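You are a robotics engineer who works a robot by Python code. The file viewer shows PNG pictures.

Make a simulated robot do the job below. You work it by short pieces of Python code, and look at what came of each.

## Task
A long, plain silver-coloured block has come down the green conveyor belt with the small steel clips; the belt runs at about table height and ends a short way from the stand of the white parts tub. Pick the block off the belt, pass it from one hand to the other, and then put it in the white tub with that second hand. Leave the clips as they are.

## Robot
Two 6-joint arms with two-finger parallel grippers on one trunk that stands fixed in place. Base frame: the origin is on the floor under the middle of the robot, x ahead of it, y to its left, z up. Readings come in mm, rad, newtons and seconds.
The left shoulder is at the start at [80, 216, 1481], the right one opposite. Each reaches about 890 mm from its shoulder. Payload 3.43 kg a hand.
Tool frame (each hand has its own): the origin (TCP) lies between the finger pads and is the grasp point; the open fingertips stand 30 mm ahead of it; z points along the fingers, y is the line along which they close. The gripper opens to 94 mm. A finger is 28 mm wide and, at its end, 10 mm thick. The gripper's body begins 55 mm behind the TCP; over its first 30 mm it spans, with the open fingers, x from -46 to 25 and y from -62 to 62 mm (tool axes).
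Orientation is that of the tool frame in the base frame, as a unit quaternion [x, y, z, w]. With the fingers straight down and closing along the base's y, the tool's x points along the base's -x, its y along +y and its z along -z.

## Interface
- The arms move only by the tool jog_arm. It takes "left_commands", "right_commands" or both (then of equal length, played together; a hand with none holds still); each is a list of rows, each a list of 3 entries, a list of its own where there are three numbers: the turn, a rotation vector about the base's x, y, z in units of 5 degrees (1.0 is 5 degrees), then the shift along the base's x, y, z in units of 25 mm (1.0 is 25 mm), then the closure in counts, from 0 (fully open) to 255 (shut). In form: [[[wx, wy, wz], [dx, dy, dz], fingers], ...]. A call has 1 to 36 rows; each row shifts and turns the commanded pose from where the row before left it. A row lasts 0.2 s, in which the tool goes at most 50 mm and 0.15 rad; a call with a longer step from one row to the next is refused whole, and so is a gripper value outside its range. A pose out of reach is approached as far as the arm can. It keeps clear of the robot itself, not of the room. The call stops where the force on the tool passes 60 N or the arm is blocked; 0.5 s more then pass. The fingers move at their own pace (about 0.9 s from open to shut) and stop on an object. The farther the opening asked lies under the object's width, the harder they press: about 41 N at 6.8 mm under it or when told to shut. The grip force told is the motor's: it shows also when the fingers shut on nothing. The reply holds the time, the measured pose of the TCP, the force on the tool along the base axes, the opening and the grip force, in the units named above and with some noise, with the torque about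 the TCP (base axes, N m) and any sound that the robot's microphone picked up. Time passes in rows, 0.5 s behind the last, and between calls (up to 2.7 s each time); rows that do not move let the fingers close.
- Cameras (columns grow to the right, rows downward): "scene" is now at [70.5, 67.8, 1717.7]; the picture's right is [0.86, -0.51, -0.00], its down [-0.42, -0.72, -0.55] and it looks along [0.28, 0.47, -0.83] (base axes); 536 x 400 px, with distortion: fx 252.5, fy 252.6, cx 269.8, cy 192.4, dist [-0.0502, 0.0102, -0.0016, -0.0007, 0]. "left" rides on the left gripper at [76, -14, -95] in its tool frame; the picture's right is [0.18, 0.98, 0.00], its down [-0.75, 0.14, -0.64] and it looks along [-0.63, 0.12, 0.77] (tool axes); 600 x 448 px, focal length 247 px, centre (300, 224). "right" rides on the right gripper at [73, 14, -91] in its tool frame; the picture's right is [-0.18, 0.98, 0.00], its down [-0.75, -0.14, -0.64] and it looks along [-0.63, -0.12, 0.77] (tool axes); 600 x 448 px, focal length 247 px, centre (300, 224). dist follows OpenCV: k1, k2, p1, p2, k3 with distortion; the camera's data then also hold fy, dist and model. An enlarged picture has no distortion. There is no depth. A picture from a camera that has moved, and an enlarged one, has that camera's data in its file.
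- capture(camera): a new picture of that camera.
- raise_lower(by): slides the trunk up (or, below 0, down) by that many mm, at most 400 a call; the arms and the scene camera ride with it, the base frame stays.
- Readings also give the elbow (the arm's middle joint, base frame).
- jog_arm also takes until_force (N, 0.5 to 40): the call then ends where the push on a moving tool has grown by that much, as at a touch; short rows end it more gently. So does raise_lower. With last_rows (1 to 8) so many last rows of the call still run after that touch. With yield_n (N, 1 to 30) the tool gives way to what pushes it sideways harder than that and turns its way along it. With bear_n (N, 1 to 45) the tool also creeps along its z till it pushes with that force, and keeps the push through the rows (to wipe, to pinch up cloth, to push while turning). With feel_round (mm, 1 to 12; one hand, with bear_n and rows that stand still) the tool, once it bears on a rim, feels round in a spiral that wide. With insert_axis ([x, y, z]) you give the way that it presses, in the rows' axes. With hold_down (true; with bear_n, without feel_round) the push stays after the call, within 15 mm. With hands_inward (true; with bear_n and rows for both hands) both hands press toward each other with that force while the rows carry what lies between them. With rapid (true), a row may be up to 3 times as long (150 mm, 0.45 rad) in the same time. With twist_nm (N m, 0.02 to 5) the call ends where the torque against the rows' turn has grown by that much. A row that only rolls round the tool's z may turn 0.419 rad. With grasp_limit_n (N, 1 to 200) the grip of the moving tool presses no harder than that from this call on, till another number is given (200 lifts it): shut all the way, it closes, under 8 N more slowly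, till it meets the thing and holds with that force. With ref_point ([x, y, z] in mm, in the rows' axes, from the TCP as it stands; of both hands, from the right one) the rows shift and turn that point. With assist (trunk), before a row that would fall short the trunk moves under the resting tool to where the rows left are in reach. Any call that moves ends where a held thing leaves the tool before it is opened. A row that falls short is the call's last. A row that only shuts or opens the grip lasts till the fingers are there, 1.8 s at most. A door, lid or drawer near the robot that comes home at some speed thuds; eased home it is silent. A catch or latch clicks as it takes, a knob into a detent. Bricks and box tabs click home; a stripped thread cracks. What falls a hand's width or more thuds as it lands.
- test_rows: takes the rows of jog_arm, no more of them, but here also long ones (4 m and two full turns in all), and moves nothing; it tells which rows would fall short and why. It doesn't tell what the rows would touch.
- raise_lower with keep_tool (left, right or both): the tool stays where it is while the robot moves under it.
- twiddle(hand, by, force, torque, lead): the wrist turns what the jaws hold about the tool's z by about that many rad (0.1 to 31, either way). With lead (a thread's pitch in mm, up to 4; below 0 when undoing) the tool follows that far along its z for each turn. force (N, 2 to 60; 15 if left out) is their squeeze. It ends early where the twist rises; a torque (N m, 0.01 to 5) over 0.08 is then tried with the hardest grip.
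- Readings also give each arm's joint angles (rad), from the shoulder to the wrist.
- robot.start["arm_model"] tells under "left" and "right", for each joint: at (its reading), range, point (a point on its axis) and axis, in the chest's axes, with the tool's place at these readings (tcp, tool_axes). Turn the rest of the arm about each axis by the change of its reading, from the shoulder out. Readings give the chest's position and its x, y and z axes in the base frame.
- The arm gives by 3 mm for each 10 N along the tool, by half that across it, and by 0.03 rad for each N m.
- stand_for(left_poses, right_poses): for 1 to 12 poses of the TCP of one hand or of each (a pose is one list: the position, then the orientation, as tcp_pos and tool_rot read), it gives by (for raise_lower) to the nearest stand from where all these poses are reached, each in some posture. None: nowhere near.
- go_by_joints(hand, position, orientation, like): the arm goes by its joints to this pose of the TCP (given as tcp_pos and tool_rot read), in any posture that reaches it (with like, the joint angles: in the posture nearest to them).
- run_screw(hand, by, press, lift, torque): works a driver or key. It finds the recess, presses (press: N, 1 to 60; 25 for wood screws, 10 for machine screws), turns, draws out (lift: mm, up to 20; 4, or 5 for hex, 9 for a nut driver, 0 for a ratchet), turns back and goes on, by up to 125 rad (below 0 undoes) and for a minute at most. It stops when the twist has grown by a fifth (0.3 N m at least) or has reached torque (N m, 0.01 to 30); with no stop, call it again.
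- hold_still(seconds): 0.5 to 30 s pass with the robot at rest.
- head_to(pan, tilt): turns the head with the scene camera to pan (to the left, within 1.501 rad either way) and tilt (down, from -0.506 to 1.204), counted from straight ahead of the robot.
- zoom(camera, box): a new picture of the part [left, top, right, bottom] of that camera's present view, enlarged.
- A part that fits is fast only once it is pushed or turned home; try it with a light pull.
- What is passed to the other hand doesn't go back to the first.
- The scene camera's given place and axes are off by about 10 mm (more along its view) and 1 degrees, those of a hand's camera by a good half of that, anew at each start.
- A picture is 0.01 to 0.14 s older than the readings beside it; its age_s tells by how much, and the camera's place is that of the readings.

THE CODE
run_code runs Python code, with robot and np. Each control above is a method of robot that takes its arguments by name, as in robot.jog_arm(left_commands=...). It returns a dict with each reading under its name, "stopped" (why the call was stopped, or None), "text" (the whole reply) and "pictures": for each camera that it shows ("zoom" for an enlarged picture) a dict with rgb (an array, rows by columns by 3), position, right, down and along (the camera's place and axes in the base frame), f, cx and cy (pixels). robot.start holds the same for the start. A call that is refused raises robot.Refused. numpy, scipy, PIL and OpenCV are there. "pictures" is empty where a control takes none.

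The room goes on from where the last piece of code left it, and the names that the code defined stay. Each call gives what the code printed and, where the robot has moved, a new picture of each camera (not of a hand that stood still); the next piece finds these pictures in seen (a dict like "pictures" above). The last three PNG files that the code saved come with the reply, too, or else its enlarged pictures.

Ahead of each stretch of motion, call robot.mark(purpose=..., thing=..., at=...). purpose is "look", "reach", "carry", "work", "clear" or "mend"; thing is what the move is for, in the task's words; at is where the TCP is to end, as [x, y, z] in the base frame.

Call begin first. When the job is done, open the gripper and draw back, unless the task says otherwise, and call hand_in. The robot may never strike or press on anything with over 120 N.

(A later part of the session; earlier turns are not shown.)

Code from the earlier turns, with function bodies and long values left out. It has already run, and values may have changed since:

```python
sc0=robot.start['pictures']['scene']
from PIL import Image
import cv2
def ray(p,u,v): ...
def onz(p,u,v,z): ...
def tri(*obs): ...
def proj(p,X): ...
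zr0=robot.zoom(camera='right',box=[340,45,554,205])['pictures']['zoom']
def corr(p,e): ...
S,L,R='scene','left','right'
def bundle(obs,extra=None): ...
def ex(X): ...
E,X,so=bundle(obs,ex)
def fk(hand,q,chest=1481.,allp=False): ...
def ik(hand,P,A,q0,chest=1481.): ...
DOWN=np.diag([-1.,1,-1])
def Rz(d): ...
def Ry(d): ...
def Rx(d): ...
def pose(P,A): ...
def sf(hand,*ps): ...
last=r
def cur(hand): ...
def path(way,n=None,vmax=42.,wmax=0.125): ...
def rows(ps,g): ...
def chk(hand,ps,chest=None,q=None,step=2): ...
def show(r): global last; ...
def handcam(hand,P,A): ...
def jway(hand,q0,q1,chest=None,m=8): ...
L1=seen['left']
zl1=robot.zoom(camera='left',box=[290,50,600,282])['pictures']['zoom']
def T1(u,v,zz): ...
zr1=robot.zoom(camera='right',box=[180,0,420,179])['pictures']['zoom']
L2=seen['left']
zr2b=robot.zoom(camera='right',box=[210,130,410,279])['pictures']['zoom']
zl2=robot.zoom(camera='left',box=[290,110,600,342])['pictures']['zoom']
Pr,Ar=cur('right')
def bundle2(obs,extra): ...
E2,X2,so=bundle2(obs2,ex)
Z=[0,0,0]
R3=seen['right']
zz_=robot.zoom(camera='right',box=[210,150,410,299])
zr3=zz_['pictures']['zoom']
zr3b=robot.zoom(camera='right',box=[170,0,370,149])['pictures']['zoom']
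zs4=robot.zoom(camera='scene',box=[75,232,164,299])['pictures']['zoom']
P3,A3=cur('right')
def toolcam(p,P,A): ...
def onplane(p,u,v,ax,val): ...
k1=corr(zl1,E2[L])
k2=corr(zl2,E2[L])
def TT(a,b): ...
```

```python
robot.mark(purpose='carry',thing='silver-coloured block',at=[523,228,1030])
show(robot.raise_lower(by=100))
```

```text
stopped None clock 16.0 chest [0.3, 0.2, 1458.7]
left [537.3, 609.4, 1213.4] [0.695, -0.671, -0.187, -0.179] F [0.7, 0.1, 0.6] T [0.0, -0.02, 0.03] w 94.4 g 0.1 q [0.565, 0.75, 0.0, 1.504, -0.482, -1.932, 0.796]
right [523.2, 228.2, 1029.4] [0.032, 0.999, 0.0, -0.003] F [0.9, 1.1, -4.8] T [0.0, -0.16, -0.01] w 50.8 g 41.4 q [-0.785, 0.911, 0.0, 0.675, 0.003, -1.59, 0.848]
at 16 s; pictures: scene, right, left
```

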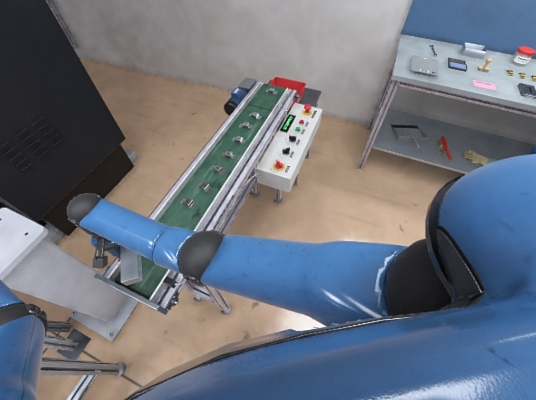

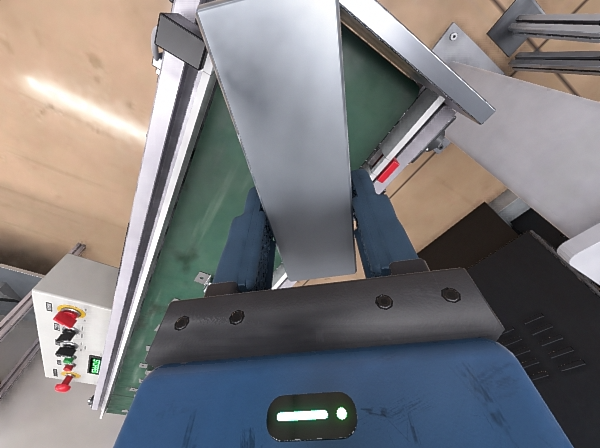

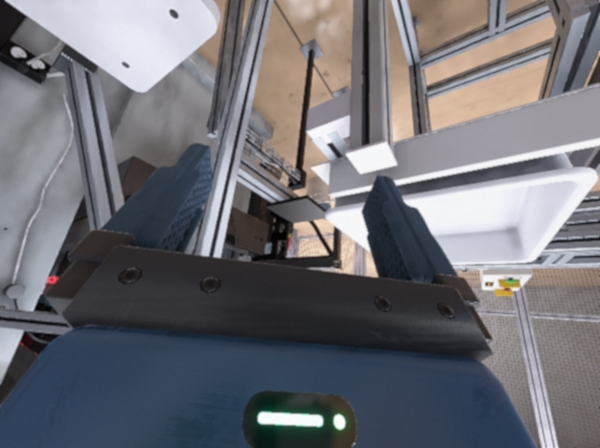

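```python
L3=seen['left']
tl=15;s_,c_=np.sin(np.radians(tl)),np.cos(np.radians(tl))
RL=np.array([[c_,0,-s_],[0,-1,0],[-s_,0,-c_]]).T;pL=np.array([51,0,38.6]);cB=np.array([24,0,18.])
ch=last['chest position'][2]
def hand_over(H,psi,roll):
    A=Rz(psi)@Rx(roll)@DOWN;P=np.array(H)-A@cB
    return P,A,P+A@pL,A@RL
for H,psi,roll in [((520,130,1200),-7,90),((520,180,1200),-7,90),((520,180,1200),0,80),((520,180,1200),0,100),((520,200,1220),5,90),((540,200,1180),5,90),((520,220,1200),10,90)]:
    P,A,Pl_,Al_=hand_over(H,psi,roll)
    qr=ik('right',P,A,[-.4,.4,0,1.5,-1.4,-1.2,0.2],ch);ql=ik('left',Pl_,Al_,[.4,.4,0,1.5,1.4,-1.6,0],ch);qp=ik('left',Pl_-80*Al_[:,2],Al_,ql[0],ch)
    print(H,psi,roll,'\n  R',qr[0].round(2),round(qr[1],1),'L',ql[0].round(2),round(ql[1],1),'Lpre',qp[0].round(2),round(qp[1],1),'elbows',fk('right',qr[0],ch,True)[2][3].round(),fk('left',qp[0],ch,True)[2][3].round())
```

```text
(520, 130, 1200) -7 90 
  R [-0.27  0.3   0.    1.63  1.43 -1.21  0.39] 0.0 L [ 0.35  0.19  0.    1.78  1.65 -1.76  0.41] 0.0 Lpre [ 0.53  0.25  0.    1.7   1.72 -1.93  0.41] 0.0 elbows [ 218. -177. 1122.] [ 190.  280. 1116.]
(520, 180, 1200) -7 90 
  R [-0.37  0.34  0.    1.57  1.39 -1.11  0.38] 0.0 L [ 0.46  0.24  0.    1.71  1.69 -1.86  0.4 ] 0.0 Lpre [ 0.62  0.32  0.    1.6   1.75 -2.01  0.39] 3.3 elbows [ 226. -158. 1129.] [ 201.  303. 1125.]
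(520, 180, 1200) 0 80 
  R [-0.36  0.45  0.    1.53  1.26 -1.32  0.48] 0.0 L [ 0.46  0.14  0.    1.73  1.79 -1.71  0.38] 0.0 Lpre [ 0.65  0.2   0.    1.61  1.84 -1.89  0.36] 0.0 elbows [ 258. -148. 1147.] [ 166.  281. 1109.]
(520, 180, 1200) 0 100 
  R [-0.36  0.41  0.    1.35  1.69 -1.19  0.13] 0.0 L [ 0.46  0.2   0.    1.9   1.52 -1.82  0.46] 0.0 Lpre [ 0.64  0.27  0.    1.84  1.62 -1.98  0.48] 0.0 elbows [ 246. -152. 1139.] [ 187.  297. 1119.]
(520, 200, 1220) 5 90 
  R [-0.38  0.5   0.    1.38  1.48 -1.29  0.32] 0.0 L [ 0.52  0.16  0.    1.89  1.65 -1.72  0.49] 0.0 Lpre [ 0.71  0.21  0.    1.82  1.74 -1.89  0.49] 0.0 elbows [ 272. -137. 1158.] [ 166.  290. 1111.]
(540, 200, 1180) 5 90 
  R [-0.37  0.55  0.    1.18  1.53 -1.29  0.16] 0.0 L [ 0.49  0.17  0.    1.74  1.62 -1.71  0.35] 0.0 Lpre [ 0.68  0.22  0.    1.68  1.68 -1.88  0.35] 0.0 elbows [ 285. -135. 1167.] [ 171.  290. 1112.]
(520, 220, 1200) 10 90 
  R [-0.41  0.58  0.    1.19  1.52 -1.34  0.2 ] 0.0 L [ 0.57  0.12  0.    1.88  1.62 -1.69  0.43] 0.0 Lpre [ 0.76  0.16  0.    1.82  1.71 -1.87  0.44] 0.0 elbows [ 290. -123. 1175.] [ 149.  282. 1106.]
at 16 s; pictures: none, as the robot has not moved
```

```python
PH,AH,PLH,ALH=hand_over((555,160,1230),0,90)
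PLp=PLH-70*ALH[:,2]
qr,e1=ik('right',PH,AH,[-.4,.4,0,1.5,-1.4,-1.2,0.2],ch);qr,e1=ik('right',PH,AH,[-.35,.4,0,1.5,1.4,-1.2,0.3],ch)
ql,e2=ik('left',PLp,ALH,[.5,.3,0,1.7,1.7,-1.8,.4],ch);print(qr,e1,ql,e2)
wl=[cur('left')]+jway('left',last['left_joint angles'],ql,m=12);wr=[cur('right')]+jway('right',last['right_joint angles'],qr,m=12)
n=max(len(path(wl,wmax=.135)),len(path(wr)))-1
pl_=path(wl,n=n);pr_=path(wr,n=n-3);pr_=pr_+[pr_[-1]]*3
print(n);chk('left',pl_,step=3);chk('right',pr_,step=3)
print([round(float(np.linalg.norm(a[0]-b[0]))) for a,b in zip(pl_,pr_)])
print(robot.test_rows(left_commands=rows(pl_,40),right_commands=rows(pr_,255))['text'])
```

```text
[-0.296  0.512  0.     1.397  1.47  -1.292  0.352] 3.661636959621913e-13 [ 0.548  0.295  0.     1.738  1.701 -1.826  0.479] 1.366883717981265e-13
21
0 [ 537.  609. 1213.] [ 0.56  0.76  0.    1.5  -0.48 -1.93  0.8 ] 0.0 elbow [ 313.  363. 1219.]
3 [ 557.  575. 1180.] [ 0.56  0.7   0.    1.53 -0.25 -1.92  0.76] 0.0 elbow [ 302.  356. 1205.]
6 [ 581.  511. 1147.] [ 0.56  0.63  0.    1.57  0.09 -1.9   0.71] 0.0 elbow [ 287.  346. 1187.]
9 [ 593.  441. 1134.] [ 0.56  0.56  0.    1.6   0.43 -1.89  0.66] 0.0 elbow [ 270.  335. 1170.]
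12 [ 589.  371. 1140.] [ 0.56  0.49  0.    1.64  0.77 -1.87  0.61] 0.0 elbow [ 252.  323. 1155.]
15 [ 570.  310. 1164.] [ 0.55  0.42  0.    1.68  1.12 -1.85  0.56] 0.0 elbow [ 233.  311. 1141.]
18 [ 538.  266. 1201.] [ 0.55  0.34  0.    1.71  1.47 -1.84  0.51] 0.0 elbow [ 214.  298. 1129.]
21 [ 510.  248. 1230.] [ 0.55  0.29  0.    1.74  1.7  -1.83  0.48] 0.0 elbow [ 200.  290. 1121.]
0 [ 523.  228. 1029.] [-0.78  0.91  0.    0.68  0.   -1.59  0.85] 0.0 elbow [ 299.    3. 1265.]
3 [ 529.  233. 1029.] [-0.72  0.86  0.    0.77  0.19 -1.55  0.79] 0.0 elbow [ 304.  -17. 1249.]
6 [ 542.  236. 1048.] [-0.63  0.78  0.    0.9   0.46 -1.5   0.69] 0.0 elbow [ 308.  -49. 1227.]
9 [ 556.  229. 1083.] [-0.54  0.71  0.    1.04  0.74 -1.44  0.6 ] 0.0 elbow [ 307.  -79. 1207.]
12 [ 569.  210. 1132.] [-0.45  0.64  0.    1.17  1.01 -1.38  0.51] 0.0 elbow [ 301. -109. 1188.]
15 [ 577.  174. 1189.] [-0.36  0.56  0.    1.31  1.29 -1.33  0.41] 0.0 elbow [ 290. -137. 1170.]
18 [ 579.  142. 1230.] [-0.3   0.51  0.    1.4   1.47 -1.29  0.35] 0.0 elbow [ 281. -154. 1160.]
21 [ 579.  142. 1230.] [-0.3   0.51  0.    1.4   1.47 -1.29  0.35] 0.0 elbow [ 281. -154. 1160.]
[424, 416, 400, 375, 349, 322, 296, 269, 244, 220, 199, 179, 163, 150, 142, 138, 140, 139, 134, 127, 126, 127]
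every row is in reach
at 16 s; pictures: scene
```

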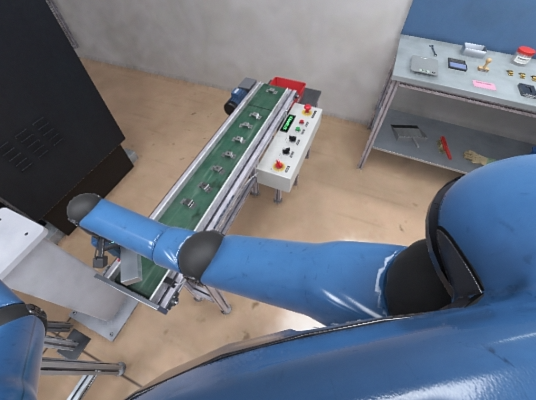

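```python
def blend(w,a):
    m=len(w)-1
    return [((1-a)*p+a*(w[0][0]+(w[-1][0]-w[0][0])*i/m),A) for i,(p,A) in enumerate(w)]
def gap(pl,pr):
    out=[]
    for (Pl_,Al_),(Pr_,Ar_) in zip(pl,pr):
        pts=np.array([[x,y,zz] for x in(-14,14) for y in(-52,-40,40,52) for zz in(30,0)])
        d=np.abs((Pl_+pts@Al_.T-Pr_)@Ar_-cB)-[72,35,16]
        out.append(round(float(np.linalg.norm(np.maximum(d,0),axis=1).min())))
    return out
wl2=blend(wl,0.45);wr2=[cur('right'),(PH,AH)]
pl_=path(wl2,n=20);pr_=path(wr2,n=17);pr_=pr_+[pr_[-1]]*3
chk('left',pl_,step=3);chk('right',pr_,step=3)
print(gap(pl_,pr_))
print(robot.test_rows(left_commands=rows(pl_,40),right_commands=rows(pr_,255))['text'])
print(max(np.linalg.norm(r_[0]) for r_ in rows(pl_,0))*np.radians(5))
```

```text
0 [ 537.  609. 1213.] [ 0.56  0.76  0.    1.5  -0.48 -1.93  0.8 ] 0.0 elbow [ 313.  363. 1219.]
3 [ 547.  571. 1195.] [ 0.57  0.7   0.    1.59 -0.24 -1.98  0.74] 0.0 elbow [ 301.  358. 1205.]
6 [ 559.  507. 1178.] [ 0.59  0.62  0.    1.68  0.13 -2.01  0.7 ] 3.1 elbow [ 281.  351. 1185.]
7 [ 561.  485. 1175.] [ 0.6   0.6   0.    1.71  0.27 -2.01  0.7 ] 4.4 elbow [ 274.  348. 1178.]
8 [ 562.  462. 1173.] [ 0.6   0.57  0.    1.73  0.4  -2.01  0.69] 4.4 elbow [ 267.  345. 1173.]
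9 [ 563.  439. 1173.] [ 0.61  0.55  0.    1.74  0.53 -2.01  0.69] 3.6 elbow [ 261.  342. 1168.]
12 [ 557.  372. 1180.] [ 0.61  0.48  0.    1.76  0.9  -1.98  0.67] 0.0 elbow [ 243.  331. 1153.]
15 [ 542.  312. 1197.] [ 0.6   0.4   0.    1.76  1.26 -1.92  0.62] 0.0 elbow [ 224.  316. 1138.]
18 [ 519.  262. 1221.] [ 0.57  0.32  0.    1.75  1.59 -1.85  0.52] 0.0 elbow [ 206.  296. 1125.]
20 [ 510.  248. 1230.] [ 0.55  0.29  0.    1.74  1.7  -1.83  0.48] 0.0 elbow [ 200.  290. 1121.]
0 [ 523.  228. 1029.] [-0.78  0.91  0.    0.68  0.   -1.59  0.85] 0.0 elbow [ 299.    3. 1265.]
3 [ 531.  217. 1056.] [-0.71  0.76  0.    1.03  0.16 -1.66  0.79] 0.0 elbow [ 290.  -34. 1221.]
6 [ 542.  199. 1096.] [-0.6   0.64  0.    1.31  0.42 -1.63  0.74] 0.0 elbow [ 285.  -76. 1190.]
9 [ 553.  182. 1136.] [-0.48  0.57  0.    1.44  0.71 -1.53  0.67] 0.0 elbow [ 282. -110. 1173.]
12 [ 564.  165. 1177.] [-0.38  0.53  0.    1.47  1.02 -1.42  0.56] 0.0 elbow [ 279. -135. 1163.]
15 [ 575.  148. 1217.] [-0.31  0.51  0.    1.42  1.36 -1.32  0.41] 0.0 elbow [ 280. -151. 1159.]
18 [ 579.  142. 1230.] [-0.3   0.51  0.    1.4   1.47 -1.29  0.35] 0.0 elbow [ 281. -154. 1160.]
20 [ 579.  142. 1230.] [-0.3   0.51  0.    1.4   1.47 -1.29  0.35] 0.0 elbow [ 281. -154. 1160.]
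[374, 368, 354, 331, 304, 275, 246, 218, 192, 169, 147, 128, 112, 98, 87, 79, 69, 59, 48, 43, 40]
left hand would fall short: row 6, 8 (row 6: joint 5 at its end (1 is at the shoulder); short by 12.0 mm and 0.07 rad; the last pose is in reach with the trunk moved by -150.0 mm; with assist the robot looks for a place from which the rows are in reach)
0.12775489770799495
at 16 s; pictures: scene
```

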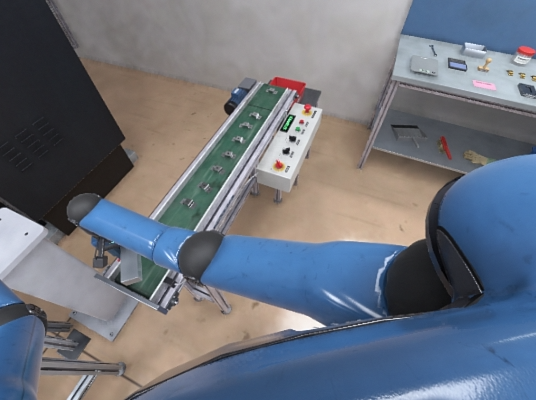

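```python
pl_=path(blend(wl,0.15),n=20)
t=robot.test_rows(left_commands=rows(pl_,40),right_commands=rows(pr_,255))['text'];print(t,gap(pl_,pr_))
if t.startswith('every row'):
    robot.mark(purpose='carry',thing='silver-coloured block',at=list(PH))
    show(robot.jog_arm(left_commands=rows(pl_,40),right_commands=rows(pr_,255)))
    u=proj(corr(robot.capture(camera='scene')['pictures']['scene'],E2[S]),[540,185,1230]);print(u)
    zs5=robot.zoom(camera='scene',box=[int(u[0])-60,int(u[1])-45,int(u[0])+60,int(u[1])+45])['pictures']['zoom']
    zl5=robot.zoom(camera='left',box=[160,30,440,239])['pictures']['zoom']
```

```text
every row is in reach [374, 367, 353, 328, 301, 270, 240, 212, 186, 161, 139, 120, 104, 92, 81, 71, 61, 53, 45, 41, 40]
stopped None clock 21.1 chest [-0.0, -0.2, 1458.7]
left [507.8, 248.3, 1233.4] [-0.096, 0.701, -0.7, 0.091] F [1.2, -0.3, 0.3] T [-0.04, -0.03, 0.01] w 79.0 g 0.1 q [0.552, 0.288, 0.0, 1.752, 1.702, -1.826, 0.49]
right [579.5, 142.7, 1233.5] [0.001, 0.709, 0.706, 0.002] F [0.1, 0.6, -6.2] T [-0.08, -0.15, -0.01] w 50.8 g 40.6 q [-0.298, 0.506, 0.0, 1.41, 1.463, -1.286, 0.36]
[107.487 200.712]
at 21 s; pictures: scene, right, left, 078_zoom.png, 079_zoom.png
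```

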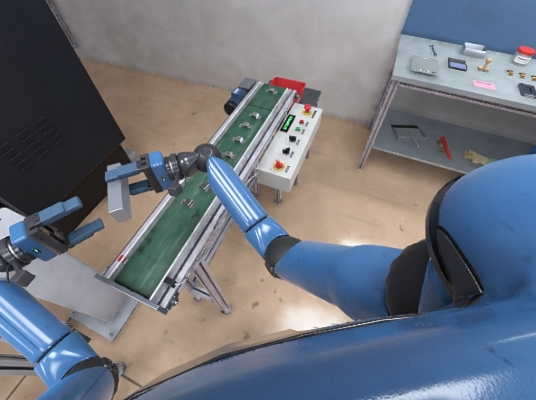

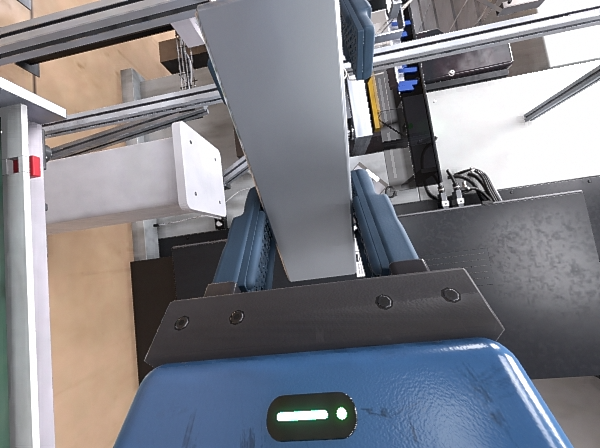

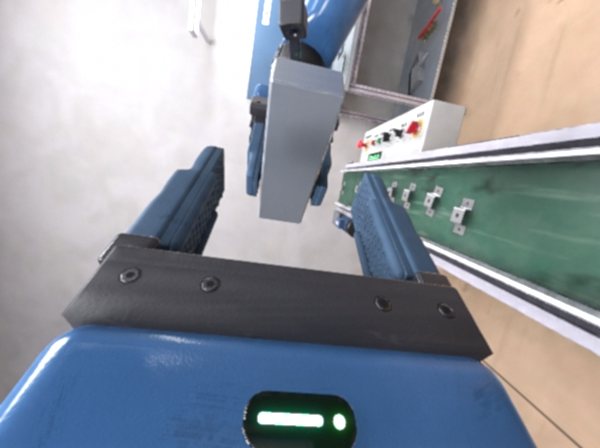

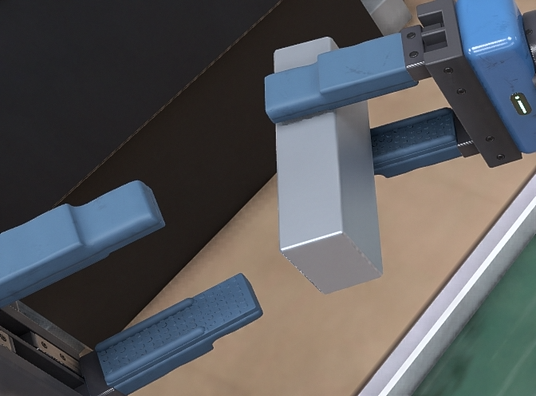

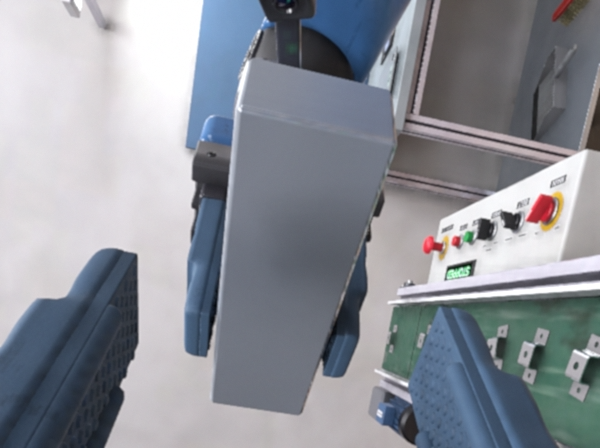

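```python
Pr5,Ar5=cur('right');Pl5,Al5=cur('left')
ks=corr(zs5,E2[S]);kl=corr(zl5,E2[L])
ztop=Pr5[2]+23.5
print('scene, top face',[onz(ks,*a,ztop) for a in((280,250),(343,231),(333,36),(273,51))])
print('scene bottom',[onz(ks,*a,ztop-47) for a in((324,294),(383,274))])
print('right finger outer tip',[onz(ks,*a,Pr5[2]+35) for a in((265,77),(267,117))],'inner',onz(ks,277,124,ztop))
print('left lower finger tip',[onz(ks,*a,Pl5[2]-39.5) for a in((242,273),(261,305))],'expected',[Pl5+Al5@[x,39.5,30] for x in(-13,13)])
print('left cam face',[onplane(kl,*a,1,Pr5[1]+31) for a in((235,108),(396,144),(301,415),(213,403))])
print('tri',tri((ks,280,250),(kl,235,108)),tri((ks,273,51),(kl,213,403)),tri((ks,324,294),(kl,396,144)),tri((ks,343,231),(kl,247,58)),tri((ks,383,274),(kl,392,92)))
print('left tips in cam',[proj(kl,Pl5+Al5@[x,y,30]) for y in(-39.5,39.5) for x in(13,-13)])
print('right tips in cam',[proj(kl,Pr5+Ar5@[x,y,30]) for y in(-25.4,25.4) for x in(13,-13)])
print(Ar5.round(3),Al5.round(3))
```

```text
scene, top face [array([ 481.571,  171.712, 1257.   ]), array([ 481.207,  142.307, 1257.   ]), array([ 623.339,  138.499, 1257.   ]), array([ 624.329,  170.556, 1257.   ])]
scene bottom [array([ 483.678,  172.837, 1210.   ]), array([ 484.302,  142.939, 1210.   ])]
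right finger outer tip [array([ 592.2  ,  169.911, 1268.5  ]), array([ 562.006,  169.741, 1268.5  ])] inner [ 567.     170.309 1257.   ]
left lower finger tip [array([ 528.026,  220.681, 1193.9  ]), array([ 502.388,  211.513, 1193.9  ])] expected [array([ 527.928,  222.778, 1193.742]), array([ 502.839,  215.959, 1193.92 ])]
left cam face [array([ 483.165,  173.7  , 1256.582]), array([ 483.447,  173.7  , 1210.675]), array([ 623.048,  173.7  , 1211.946]), array([ 623.951,  173.7  , 1255.676])]
tri (array([ 483.2,  172.6, 1256.2]), [0.7, 0.7]) (array([ 626.5,  171.6, 1255.5]), [0.4, 0.4]) (array([ 483.7,  172.8, 1210.3]), [0.2, 0.2]) (array([ 482.6,  142.9, 1256.2]), [0.6, 0.6]) (array([ 483.6,  142.6, 1210.5]), [0.3, 0.3])
left tips in cam [array([144.568, 256.716]), array([144.919, 342.056]), array([439.538, 307.989]), array([409.479, 383.193])]
right tips in cam [array([335.725, 338.983]), array([322.028, 377.155]), array([212.639, 318.611]), array([209.733, 359.671])]
[[-1.    -0.001  0.004]
 [ 0.004  0.004  1.   ]
 [-0.001  1.    -0.004]] [[-0.965 -0.007  0.262]
 [-0.262  0.    -0.965]
 [ 0.007 -1.    -0.002]]
at 21 s; pictures: none, as the robot has not moved
```

```python
PLH=np.array([529,179.5,1233.3])
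ps=path([cur('left'),(PLH,ALH)],n=6)
rr=rows(ps,40)+[[Z,Z,40],[Z,Z,255],[Z,Z,255]]
t=robot.test_rows(left_commands=rr)['text'];print(t)
if t.startswith('every row'):
    robot.mark(purpose='reach',thing='silver-coloured block',at=list(PLH))
    show(robot.jog_arm(left_commands=rr))
    zs6=robot.zoom(camera='scene',box=[57,155,177,245])['pictures']['zoom']
```

```text
every row is in reach
stopped None clock 23.6 chest [-0.0, -0.3, 1458.7]
left [528.1, 179.1, 1233.0] [0.091, -0.701, 0.702, -0.092] F [1.5, -0.1, -1.0] T [0.01, 0.05, 0.0] w 50.5 g 41.0 q [0.387, 0.255, 0.0, 1.796, 1.63, -1.682, 0.482]
right [579.2, 142.5, 1233.8] [0.001, 0.708, 0.706, 0.002] F [-0.4, -0.2, -4.3] T [-0.06, -0.16, 0.09] w 50.8 g 41.1 q [-0.298, 0.506, 0.0, 1.41, 1.464, -1.288, 0.36]
at 24 s; pictures: scene, left, 083_zoom.png
```

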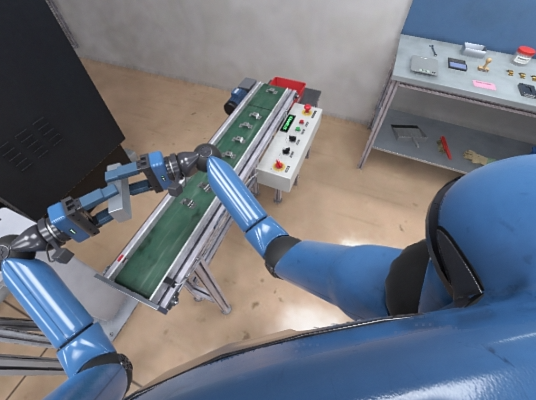

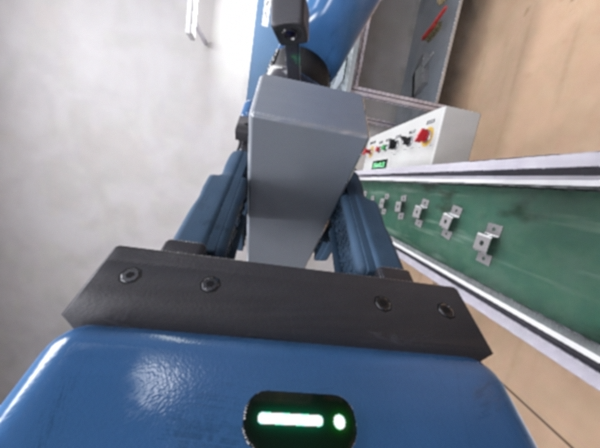

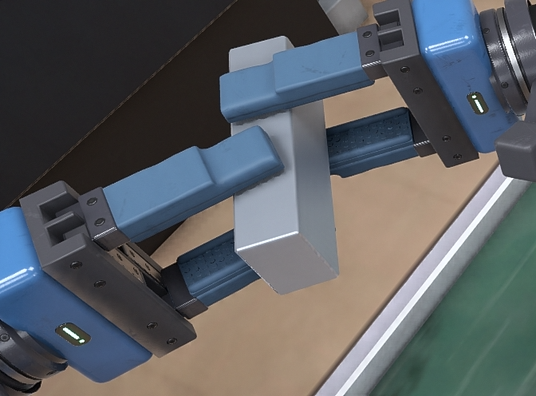

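```python
L6=seen['left'];Pl6,Al6=cur('left')
P_,A_=cur('right');PB=P_+[0,-130,0]
ps=path([(P_,A_),(PB,A_)],n=6)
rr=[[Z,Z,0],[Z,Z,0]]+rows(ps,0)
t=robot.test_rows(right_commands=rr)['text'];print(t)
if t.startswith('every row'):
    robot.mark(purpose='clear',thing='silver-coloured block',at=list(PB))
    show(robot.jog_arm(right_commands=rr))
    zs7=robot.zoom(camera='scene',box=[57,155,177,245])['pictures']['zoom']
    L7=robot.capture(camera='left')['pictures']['left']
```

```text
every row is in reach
stopped None clock 26.2 chest [0.7, -0.7, 1460.7]
left [528.1, 178.9, 1232.8] [-0.092, 0.702, -0.7, 0.092] F [-0.2, 1.0, 0.3] T [0.11, 0.13, 0.02] w 50.5 g 40.8 q [0.387, 0.255, 0.0, 1.798, 1.627, -1.682, 0.485]
right [577.7, 11.2, 1232.4] [0.0, 0.706, 0.708, 0.001] F [0.2, -0.2, 0.1] T [-0.01, 0.02, -0.01] w 94.0 g 0.0 q [-0.044, 0.442, 0.0, 1.511, 1.555, -1.529, 0.38]
at 26 s; pictures: scene, right, 087_zoom.png
```

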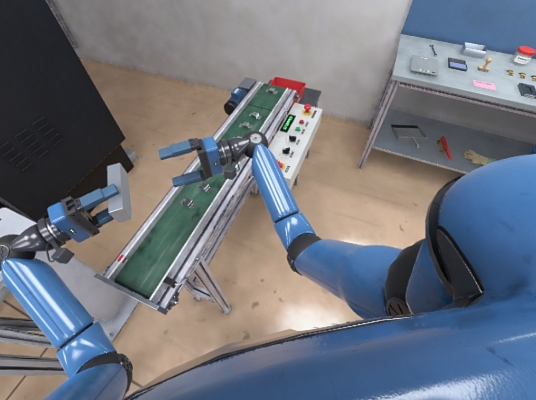

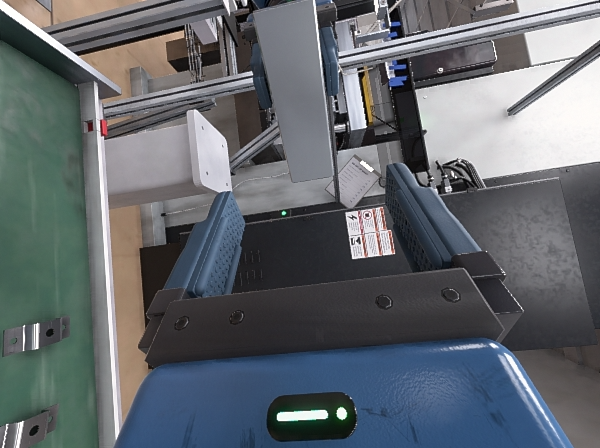

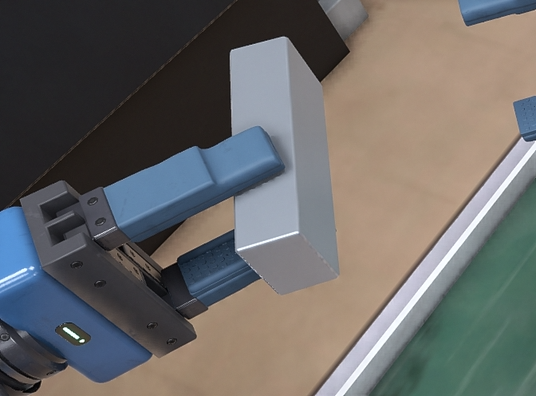

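```python
ch=last['chest position'][2]
Bc=np.array([[x,y,zz] for x in(483,625.5) for y in(142.7,172.7) for zz in(1210.4,1256.3)])
Bt=(Bc-Pl6)@Al6
print(Bt)
AP=Rz(98)@Ry(-15)@DOWN;PP=np.array([205,875,1050.]);PHov=PP+[0,0,130]
qP,e=ik('left',PP,AP,[1.3,.9,0,.8,0,-1.5,.3],ch);print(qP,e,fk('left',qP,ch,True)[2][3])
qH,e=ik('left',PHov,AP,qP,ch);print(qH,e,fk('left',qH,ch,True)[2][3])
for Pm,yaw,tilt in [((540,570,1190),115,15),((500,640,1190),120,15),((560,600,1190),110,15),((560,600,1190),120,15)]:
    Am=Rz(yaw)@Ry(-tilt)@DOWN;Pm=np.array(Pm,float);qm,e=ik('left',Pm,Am,[.6,.7,0,1.4,-.3,-1.9,1.2],ch)
    hc=handcam('left',Pm,Am)
    print(Pm,yaw,qm.round(2),round(e,1),[proj(hc,x).round() for x in([200,520,1070],[150,470,1070],[150,520,1200],[170,620,1200],[205,900,1020])])
```

```text
[[ 52.955  22.573  23.578]
 [ 52.899 -23.327  23.651]
 [ 45.26   22.536  -5.418]
 [ 45.204 -23.364  -5.346]
 [-84.777  22.799  60.13 ]
 [-84.833 -23.101  60.203]
 [-92.472  22.762  31.134]
 [-92.528 -23.138  31.206]]
[ 1.356  0.87   0.     0.798 -0.092 -1.423  0.357] 3.139962102537439e-13 [ 144.227  510.147 1253.953]
[ 1.356  0.951  0.     1.051 -0.092 -1.755  0.327] 1.529227069171476e-12 [ 147.585  525.443 1279.009]
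[ 540.  570. 1190.] 115 [ 0.56  0.79  0.    1.35 -0.32 -2.01  1.28] 26.9 [array([547., 225.]), array([614., 222.]), array([631., 344.]), array([512., 351.]), array([338., 278.])]
[ 500.  640. 1190.] 120 [ 0.7   0.85  0.    1.27 -0.3  -2.01  1.25] 15.3 [array([587., 197.]), array([660., 196.]), array([689., 334.]), array([540., 342.]), array([330., 263.])]
[ 560.  600. 1190.] 110 [ 0.59  0.9   0.    1.19 -0.28 -2.01  1.2 ] 1.4 [array([620., 205.]), array([705., 196.]), array([743., 337.]), array([584., 348.]), array([371., 275.])]
[ 560.  600. 1190.] 120 [ 0.59  0.93  0.    1.12 -0.29 -2.01  1.37] 5.0 [array([552., 233.]), array([612., 233.]), array([628., 348.]), array([514., 353.]), array([336., 277.])]
at 26 s; pictures: none, as the robot has not moved
```

```python
for Pm,yaw,az,tilt in [((520,620,1200),115,105,30),((520,620,1200),120,110,32),((530,600,1190),120,100,28),((520,630,1190),115,115,30)]:
    Am=Rz(az)@Ry(-tilt)@Rz(yaw-az)@DOWN;Pm=np.array(Pm,float);qm,e=ik('left',Pm,Am,[.6,.7,0,1.4,-.3,-1.9,1.2],ch)
    hc=handcam('left',Pm,Am)
    print(Pm,yaw,qm.round(2),round(e,1),[proj(hc,x).round() for x in([200,520,1070],[150,470,1070],[150,520,1200],[170,620,1200],[205,900,1020])])
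Pm=np.array([520,630,1195.]);Am=Rz(118)@Ry(-30)@DOWN
qm,e=ik('left',Pm,Am,qm,ch);print(qm,e)
ps=path(blend([cur('left')]+jway('left',last['left_joint angles'],qm,m=12),0.15),wmax=.135)
chk('left',ps,step=3)
print([round(float((p+Bt@a.T)[:,2].min())) for p,a in ps])
print(robot.test_rows(left_commands=rows(ps,255))['text'])
```

```text
[ 520.  620. 1200.] 115 [ 0.58  0.76  0.    1.43 -0.54 -1.96  1.16] 0.0 [array([658., 187.]), array([766., 191.]), array([723., 343.]), array([553., 326.]), array([363., 225.])]
[ 520.  620. 1200.] 120 [ 0.56  0.78  0.    1.39 -0.59 -1.96  1.24] 0.0 [array([620., 197.]), array([706., 205.]), array([658., 337.]), array([519., 319.]), array([348., 217.])]
[ 530.  600. 1190.] 120 [ 0.55  0.73  0.    1.46 -0.49 -1.96  1.3 ] 0.0 [array([606., 241.]), array([691., 254.]), array([654., 386.]), array([514., 359.]), array([348., 246.])]
[ 520.  630. 1190.] 115 [ 0.59  0.81  0.    1.3  -0.56 -1.96  1.16] 0.0 [array([647., 167.]), array([746., 165.]), array([714., 314.]), array([552., 309.]), array([355., 219.])]
[ 0.585  0.833  0.     1.27  -0.574 -1.981  1.208] 6.065332064181018e-13
0 [ 528.  179. 1233.] [ 0.39  0.26  0.    1.8   1.63 -1.68  0.49] 0.0 elbow [ 199.  265. 1118.]
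3 [ 554.  207. 1204.] [ 0.42  0.31  0.    1.77  1.41 -1.72  0.57] 0.0 elbow [ 213.  275. 1125.]
6 [ 584.  264. 1167.] [ 0.45  0.39  0.    1.71  1.09 -1.79  0.69] 0.0 elbow [ 235.  292. 1139.]
9 [ 599.  334. 1140.] [ 0.48  0.47  0.    1.65  0.78 -1.85  0.8 ] 0.0 elbow [ 255.  309. 1154.]
12 [ 600.  409. 1129.] [ 0.51  0.56  0.    1.58  0.46 -1.9   0.89] 0.0 elbow [ 274.  325. 1171.]
15 [ 587.  484. 1131.] [ 0.53  0.64  0.    1.5   0.14 -1.94  0.97] 0.0 elbow [ 291.  341. 1190.]
18 [ 563.  554. 1150.] [ 0.55  0.72  0.    1.41 -0.17 -1.96  1.06] 0.0 elbow [ 307.  357. 1211.]
21 [ 532.  613. 1182.] [ 0.58  0.8   0.    1.31 -0.48 -1.98  1.17] 0.0 elbow [ 320.  373. 1235.]
23 [ 520.  630. 1195.] [ 0.58  0.83  0.    1.27 -0.57 -1.98  1.21] 0.0 elbow [ 324.  378. 1243.]
[1210, 1201, 1185, 1162, 1140, 1120, 1103, 1088, 1075, 1066, 1059, 1055, 1055, 1057, 1062, 1069, 1079, 1092, 1107, 1120, 1128, 1137, 1144, 1148]
every row is in reach
at 26 s; pictures: scene
```

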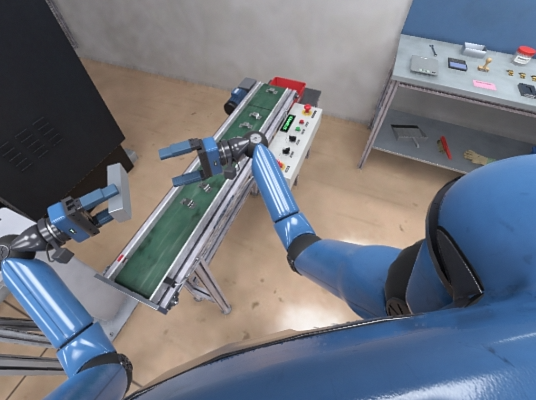

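```python
ims=[Image.fromarray(p['rgb'][0:330,330:600][::-1,::-1]).resize((675,825),Image.BICUBIC) for p in (L1,L2)]
W=Image.new('RGB',(1350,825));W.paste(ims[0],(0,0));W.paste(ims[1],(675,0));W.save('a.png')
zs8=robot.zoom(camera='scene',box=[100,320,207,400])['pictures']['zoom']
Image.fromarray(zs8['rgb']).save('b.png')
im=cv2.resize(sc0['rgb'],None,fx=2,fy=2,interpolation=cv2.INTER_CUBIC).copy();k=corr(sc0,E2[S])
for q_ in (qH,qP):
    p_,a_,pts=fk('left',q_,ch,True)
    pp=np.array([proj(k,x)*2 for x in (pts[1],pts[3],pts[5],p_)]).astype(np.int32);cv2.polylines(im,[pp],False,(255,0,0),2)
Image.fromarray(im).save('c.png')
```

```text
at 26 s; pictures: a.png, b.png, c.png
```

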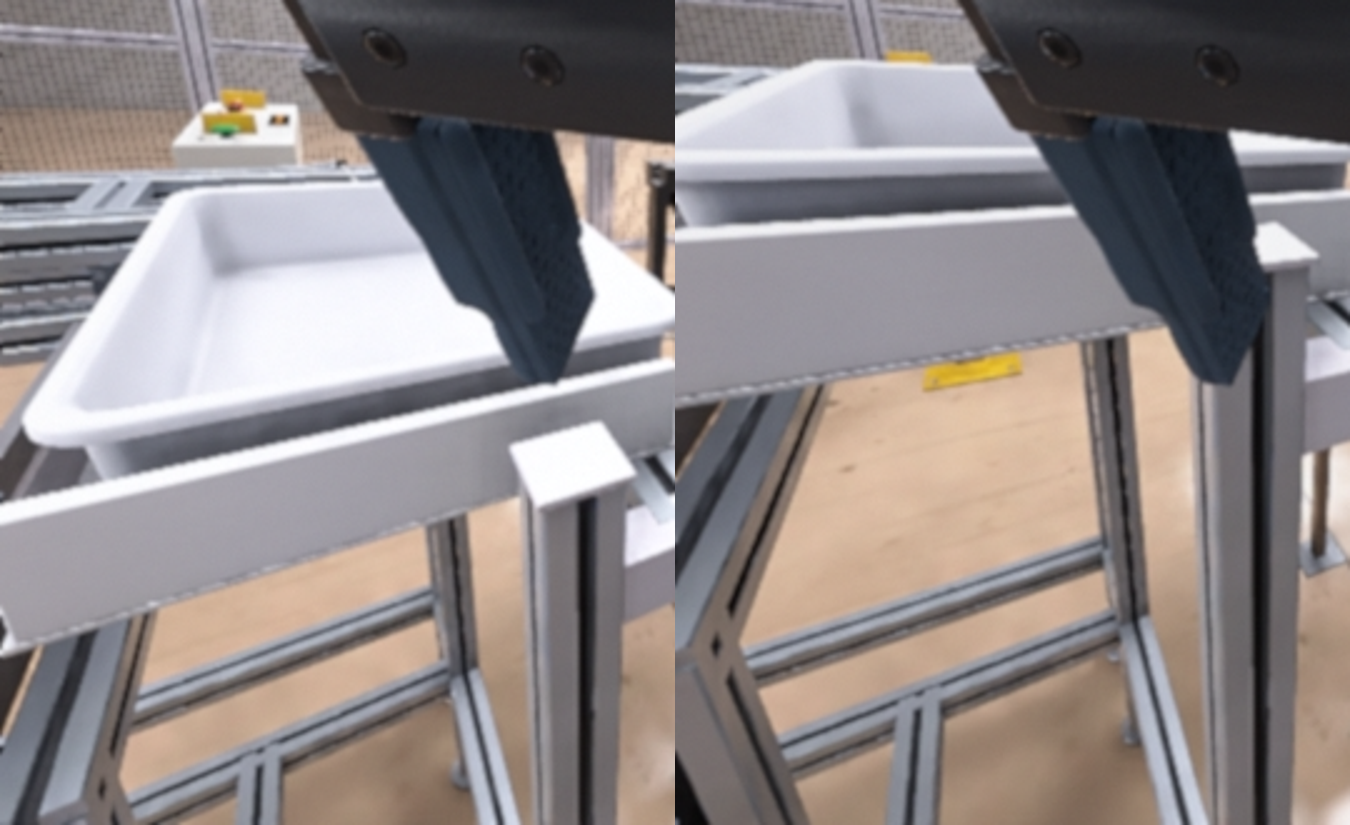

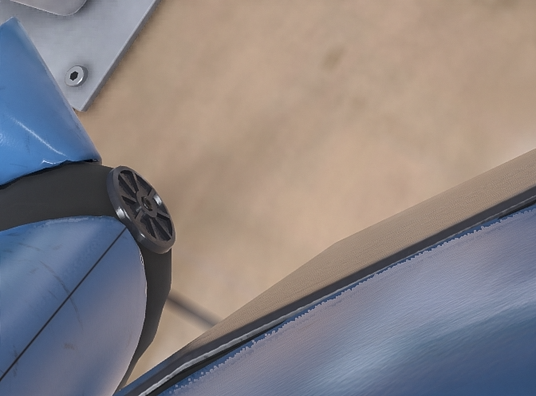

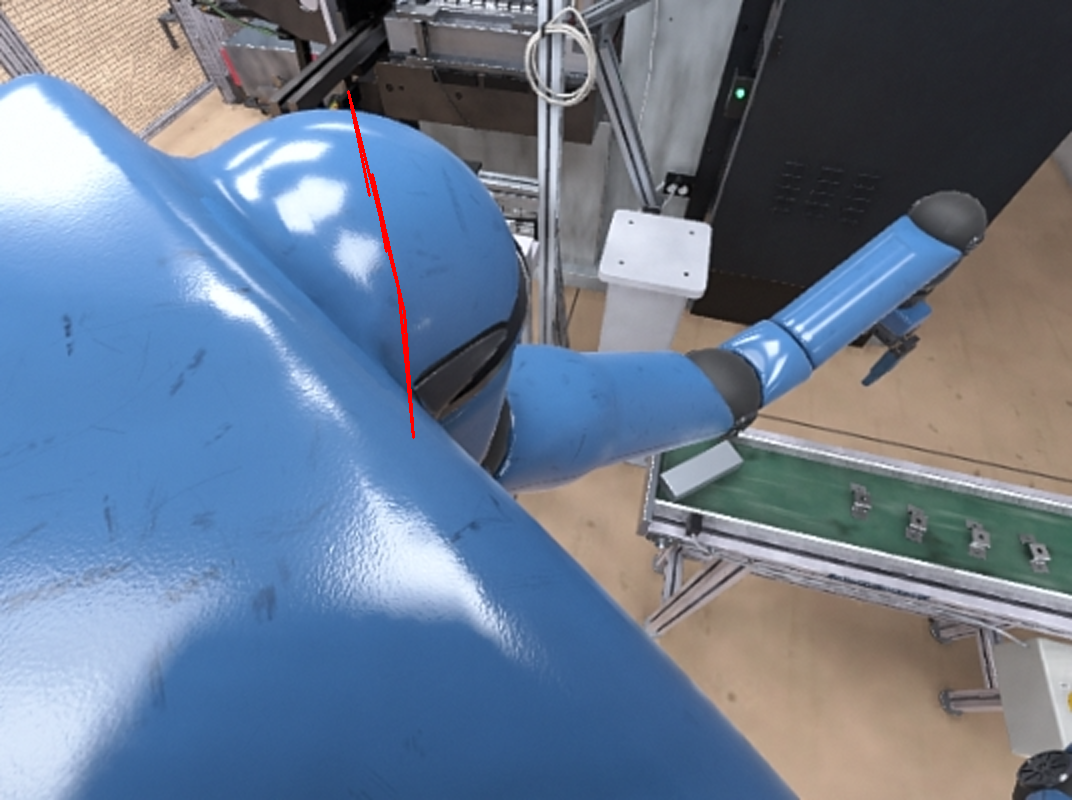

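```python
AP=Rz(92)@Ry(-15)@DOWN;PP=np.array([200,877,1050.]);PHov=PP+[0,0,135]
qH,e=ik('left',PHov,AP,qH,ch);q0=np.array(last['left_joint angles'])
def qq(t):
    e1=1-(1-t)**1.7;e2=1-(1-t)**1.4
    u=np.array([t**1.25,e1,0,t**1.0,e2,t,t])
    return q0+(qH-q0)*u
w=[cur('left')]+[fk('left',qq(t),ch) for t in np.linspace(0,1,17)[1:]]
ps=path(w,vmax=42,wmax=.125)
chk('left',ps,step=2)
print([round(float((p+Bt@a.T)[:,2].min())) for p,a in ps])
print('post A',min(np.linalg.norm((p+Bt@a.T)[:,:2]-[647,979],axis=1).min() for p,a in ps))
print(len(ps)-1,robot.test_rows(left_commands=rows(ps,255))['text'])
```

```text
0 [ 528.  179. 1233.] [ 0.39  0.26  0.    1.8   1.63 -1.68  0.49] 0.0 elbow [ 199.  265. 1118.]
2 [ 551.  198. 1226.] [ 0.41  0.31  0.    1.76  1.52 -1.68  0.47] 0.0 elbow [ 213.  274. 1125.]
4 [ 591.  252. 1215.] [ 0.46  0.4   0.    1.7   1.33 -1.69  0.45] 0.0 elbow [ 238.  295. 1141.]
6 [ 619.  321. 1209.] [ 0.53  0.5   0.    1.64  1.13 -1.7   0.43] 0.0 elbow [ 256.  321. 1158.]
8 [ 631.  399. 1206.] [ 0.61  0.58  0.    1.57  0.96 -1.71  0.4 ] 0.0 elbow [ 268.  347. 1176.]
10 [ 627.  477. 1205.] [ 0.69  0.65  0.    1.51  0.79 -1.71  0.38] 0.0 elbow [ 273.  374. 1193.]
12 [ 608.  554. 1206.] [ 0.76  0.71  0.    1.45  0.65 -1.72  0.36] 0.0 elbow [ 271.  400. 1209.]
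14 [ 576.  625. 1208.] [ 0.84  0.77  0.    1.4   0.51 -1.72  0.34] 0.0 elbow [ 265.  424. 1225.]
16 [ 533.  691. 1210.] [ 0.92  0.82  0.    1.34  0.38 -1.73  0.32] 0.0 elbow [ 254.  447. 1238.]
18 [ 479.  748. 1211.] [ 1.01  0.86  0.    1.29  0.27 -1.74  0.3 ] 0.0 elbow [ 240.  469. 1251.]
20 [ 418.  797. 1211.] [ 1.09  0.9   0.    1.23  0.16 -1.74  0.28] 0.0 elbow [ 221.  488. 1262.]
22 [ 349.  835. 1207.] [ 1.18  0.92  0.    1.18  0.07 -1.75  0.26] 0.0 elbow [ 198.  505. 1271.]
24 [ 276.  863. 1200.] [ 1.27  0.95  0.    1.12 -0.01 -1.75  0.24] 0.0 elbow [ 172.  518. 1277.]
26 [ 213.  876. 1188.] [ 1.36  0.95  0.    1.07 -0.05 -1.76  0.22] 0.0 elbow [ 148.  526. 1280.]
27 [ 200.  877. 1185.] [ 1.37  0.95  0.    1.06 -0.06 -1.76  0.21] 0.0 elbow [ 142.  527. 1280.]
[1210, 1206, 1199, 1190, 1183, 1177, 1172, 1168, 1165, 1163, 1162, 1161, 1161, 1162, 1162, 1163, 1164, 1165, 1166, 1166, 1166, 1166, 1165, 1163, 1160, 1156, 1151, 1148]
post A 180.809492192814
27 every row is in reach
at 26 s; pictures: scene
```

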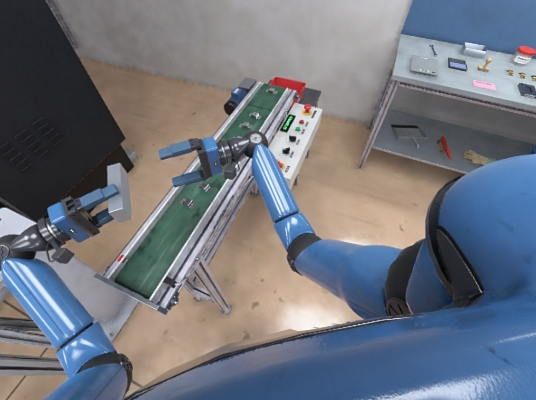

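```python
robot.mark(purpose='carry',thing='silver-coloured block',at=list(PP))
show(robot.jog_arm(left_commands=rows(ps,255)))
```

```text
stopped None clock 32.7 chest [0.3, 1.7, 1461.0]
left [201.1, 877.0, 1186.0] [0.712, -0.69, -0.092, -0.091] F [0.2, -0.2, 0.6] T [-0.05, 0.02, 0.03] w 47.7 g 40.5 q [1.374, 0.953, 0.0, 1.066, -0.058, -1.763, 0.209]
right [578.1, 11.4, 1232.3] [0.0, 0.707, 0.707, 0.002] F [0.7, 0.1, -0.3] T [-0.01, -0.03, 0.0] w 94.0 g 0.0 q [-0.044, 0.443, 0.0, 1.508, 1.555, -1.529, 0.379]
at 33 s; pictures: scene, left
```

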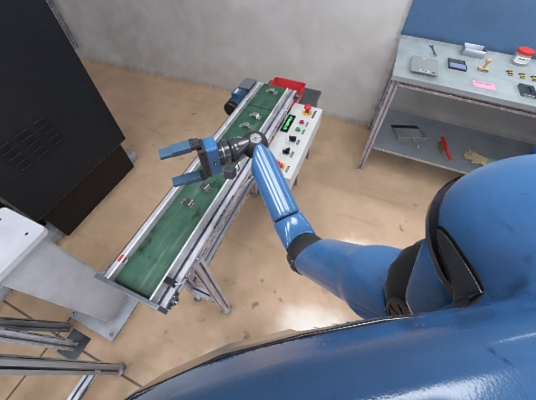

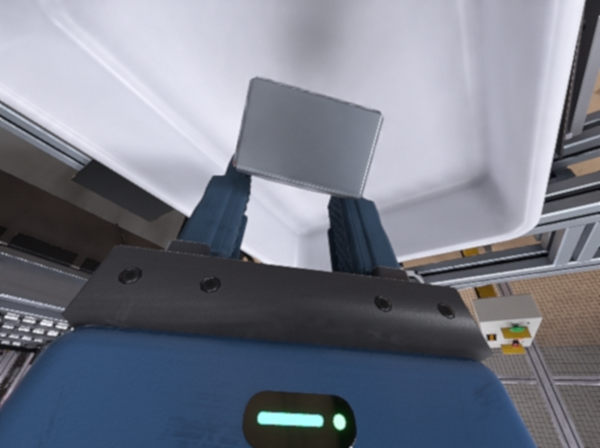

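```python
L8=seen['left'];Pl8,Al8=cur('left')
zl8=robot.zoom(camera='left',box=[200,60,414,220])['pictures']['zoom']
Image.fromarray(zl8['rgb']).resize((1200,896),Image.BICUBIC).save('a.png')
zl8b=robot.zoom(camera='left',box=[230,0,600,276])['pictures']['zoom']
Image.fromarray(zl8b['rgb']).resize((1200,896),Image.BICUBIC).save('b.png')
```

```text
at 33 s; pictures: a.png, b.png
```

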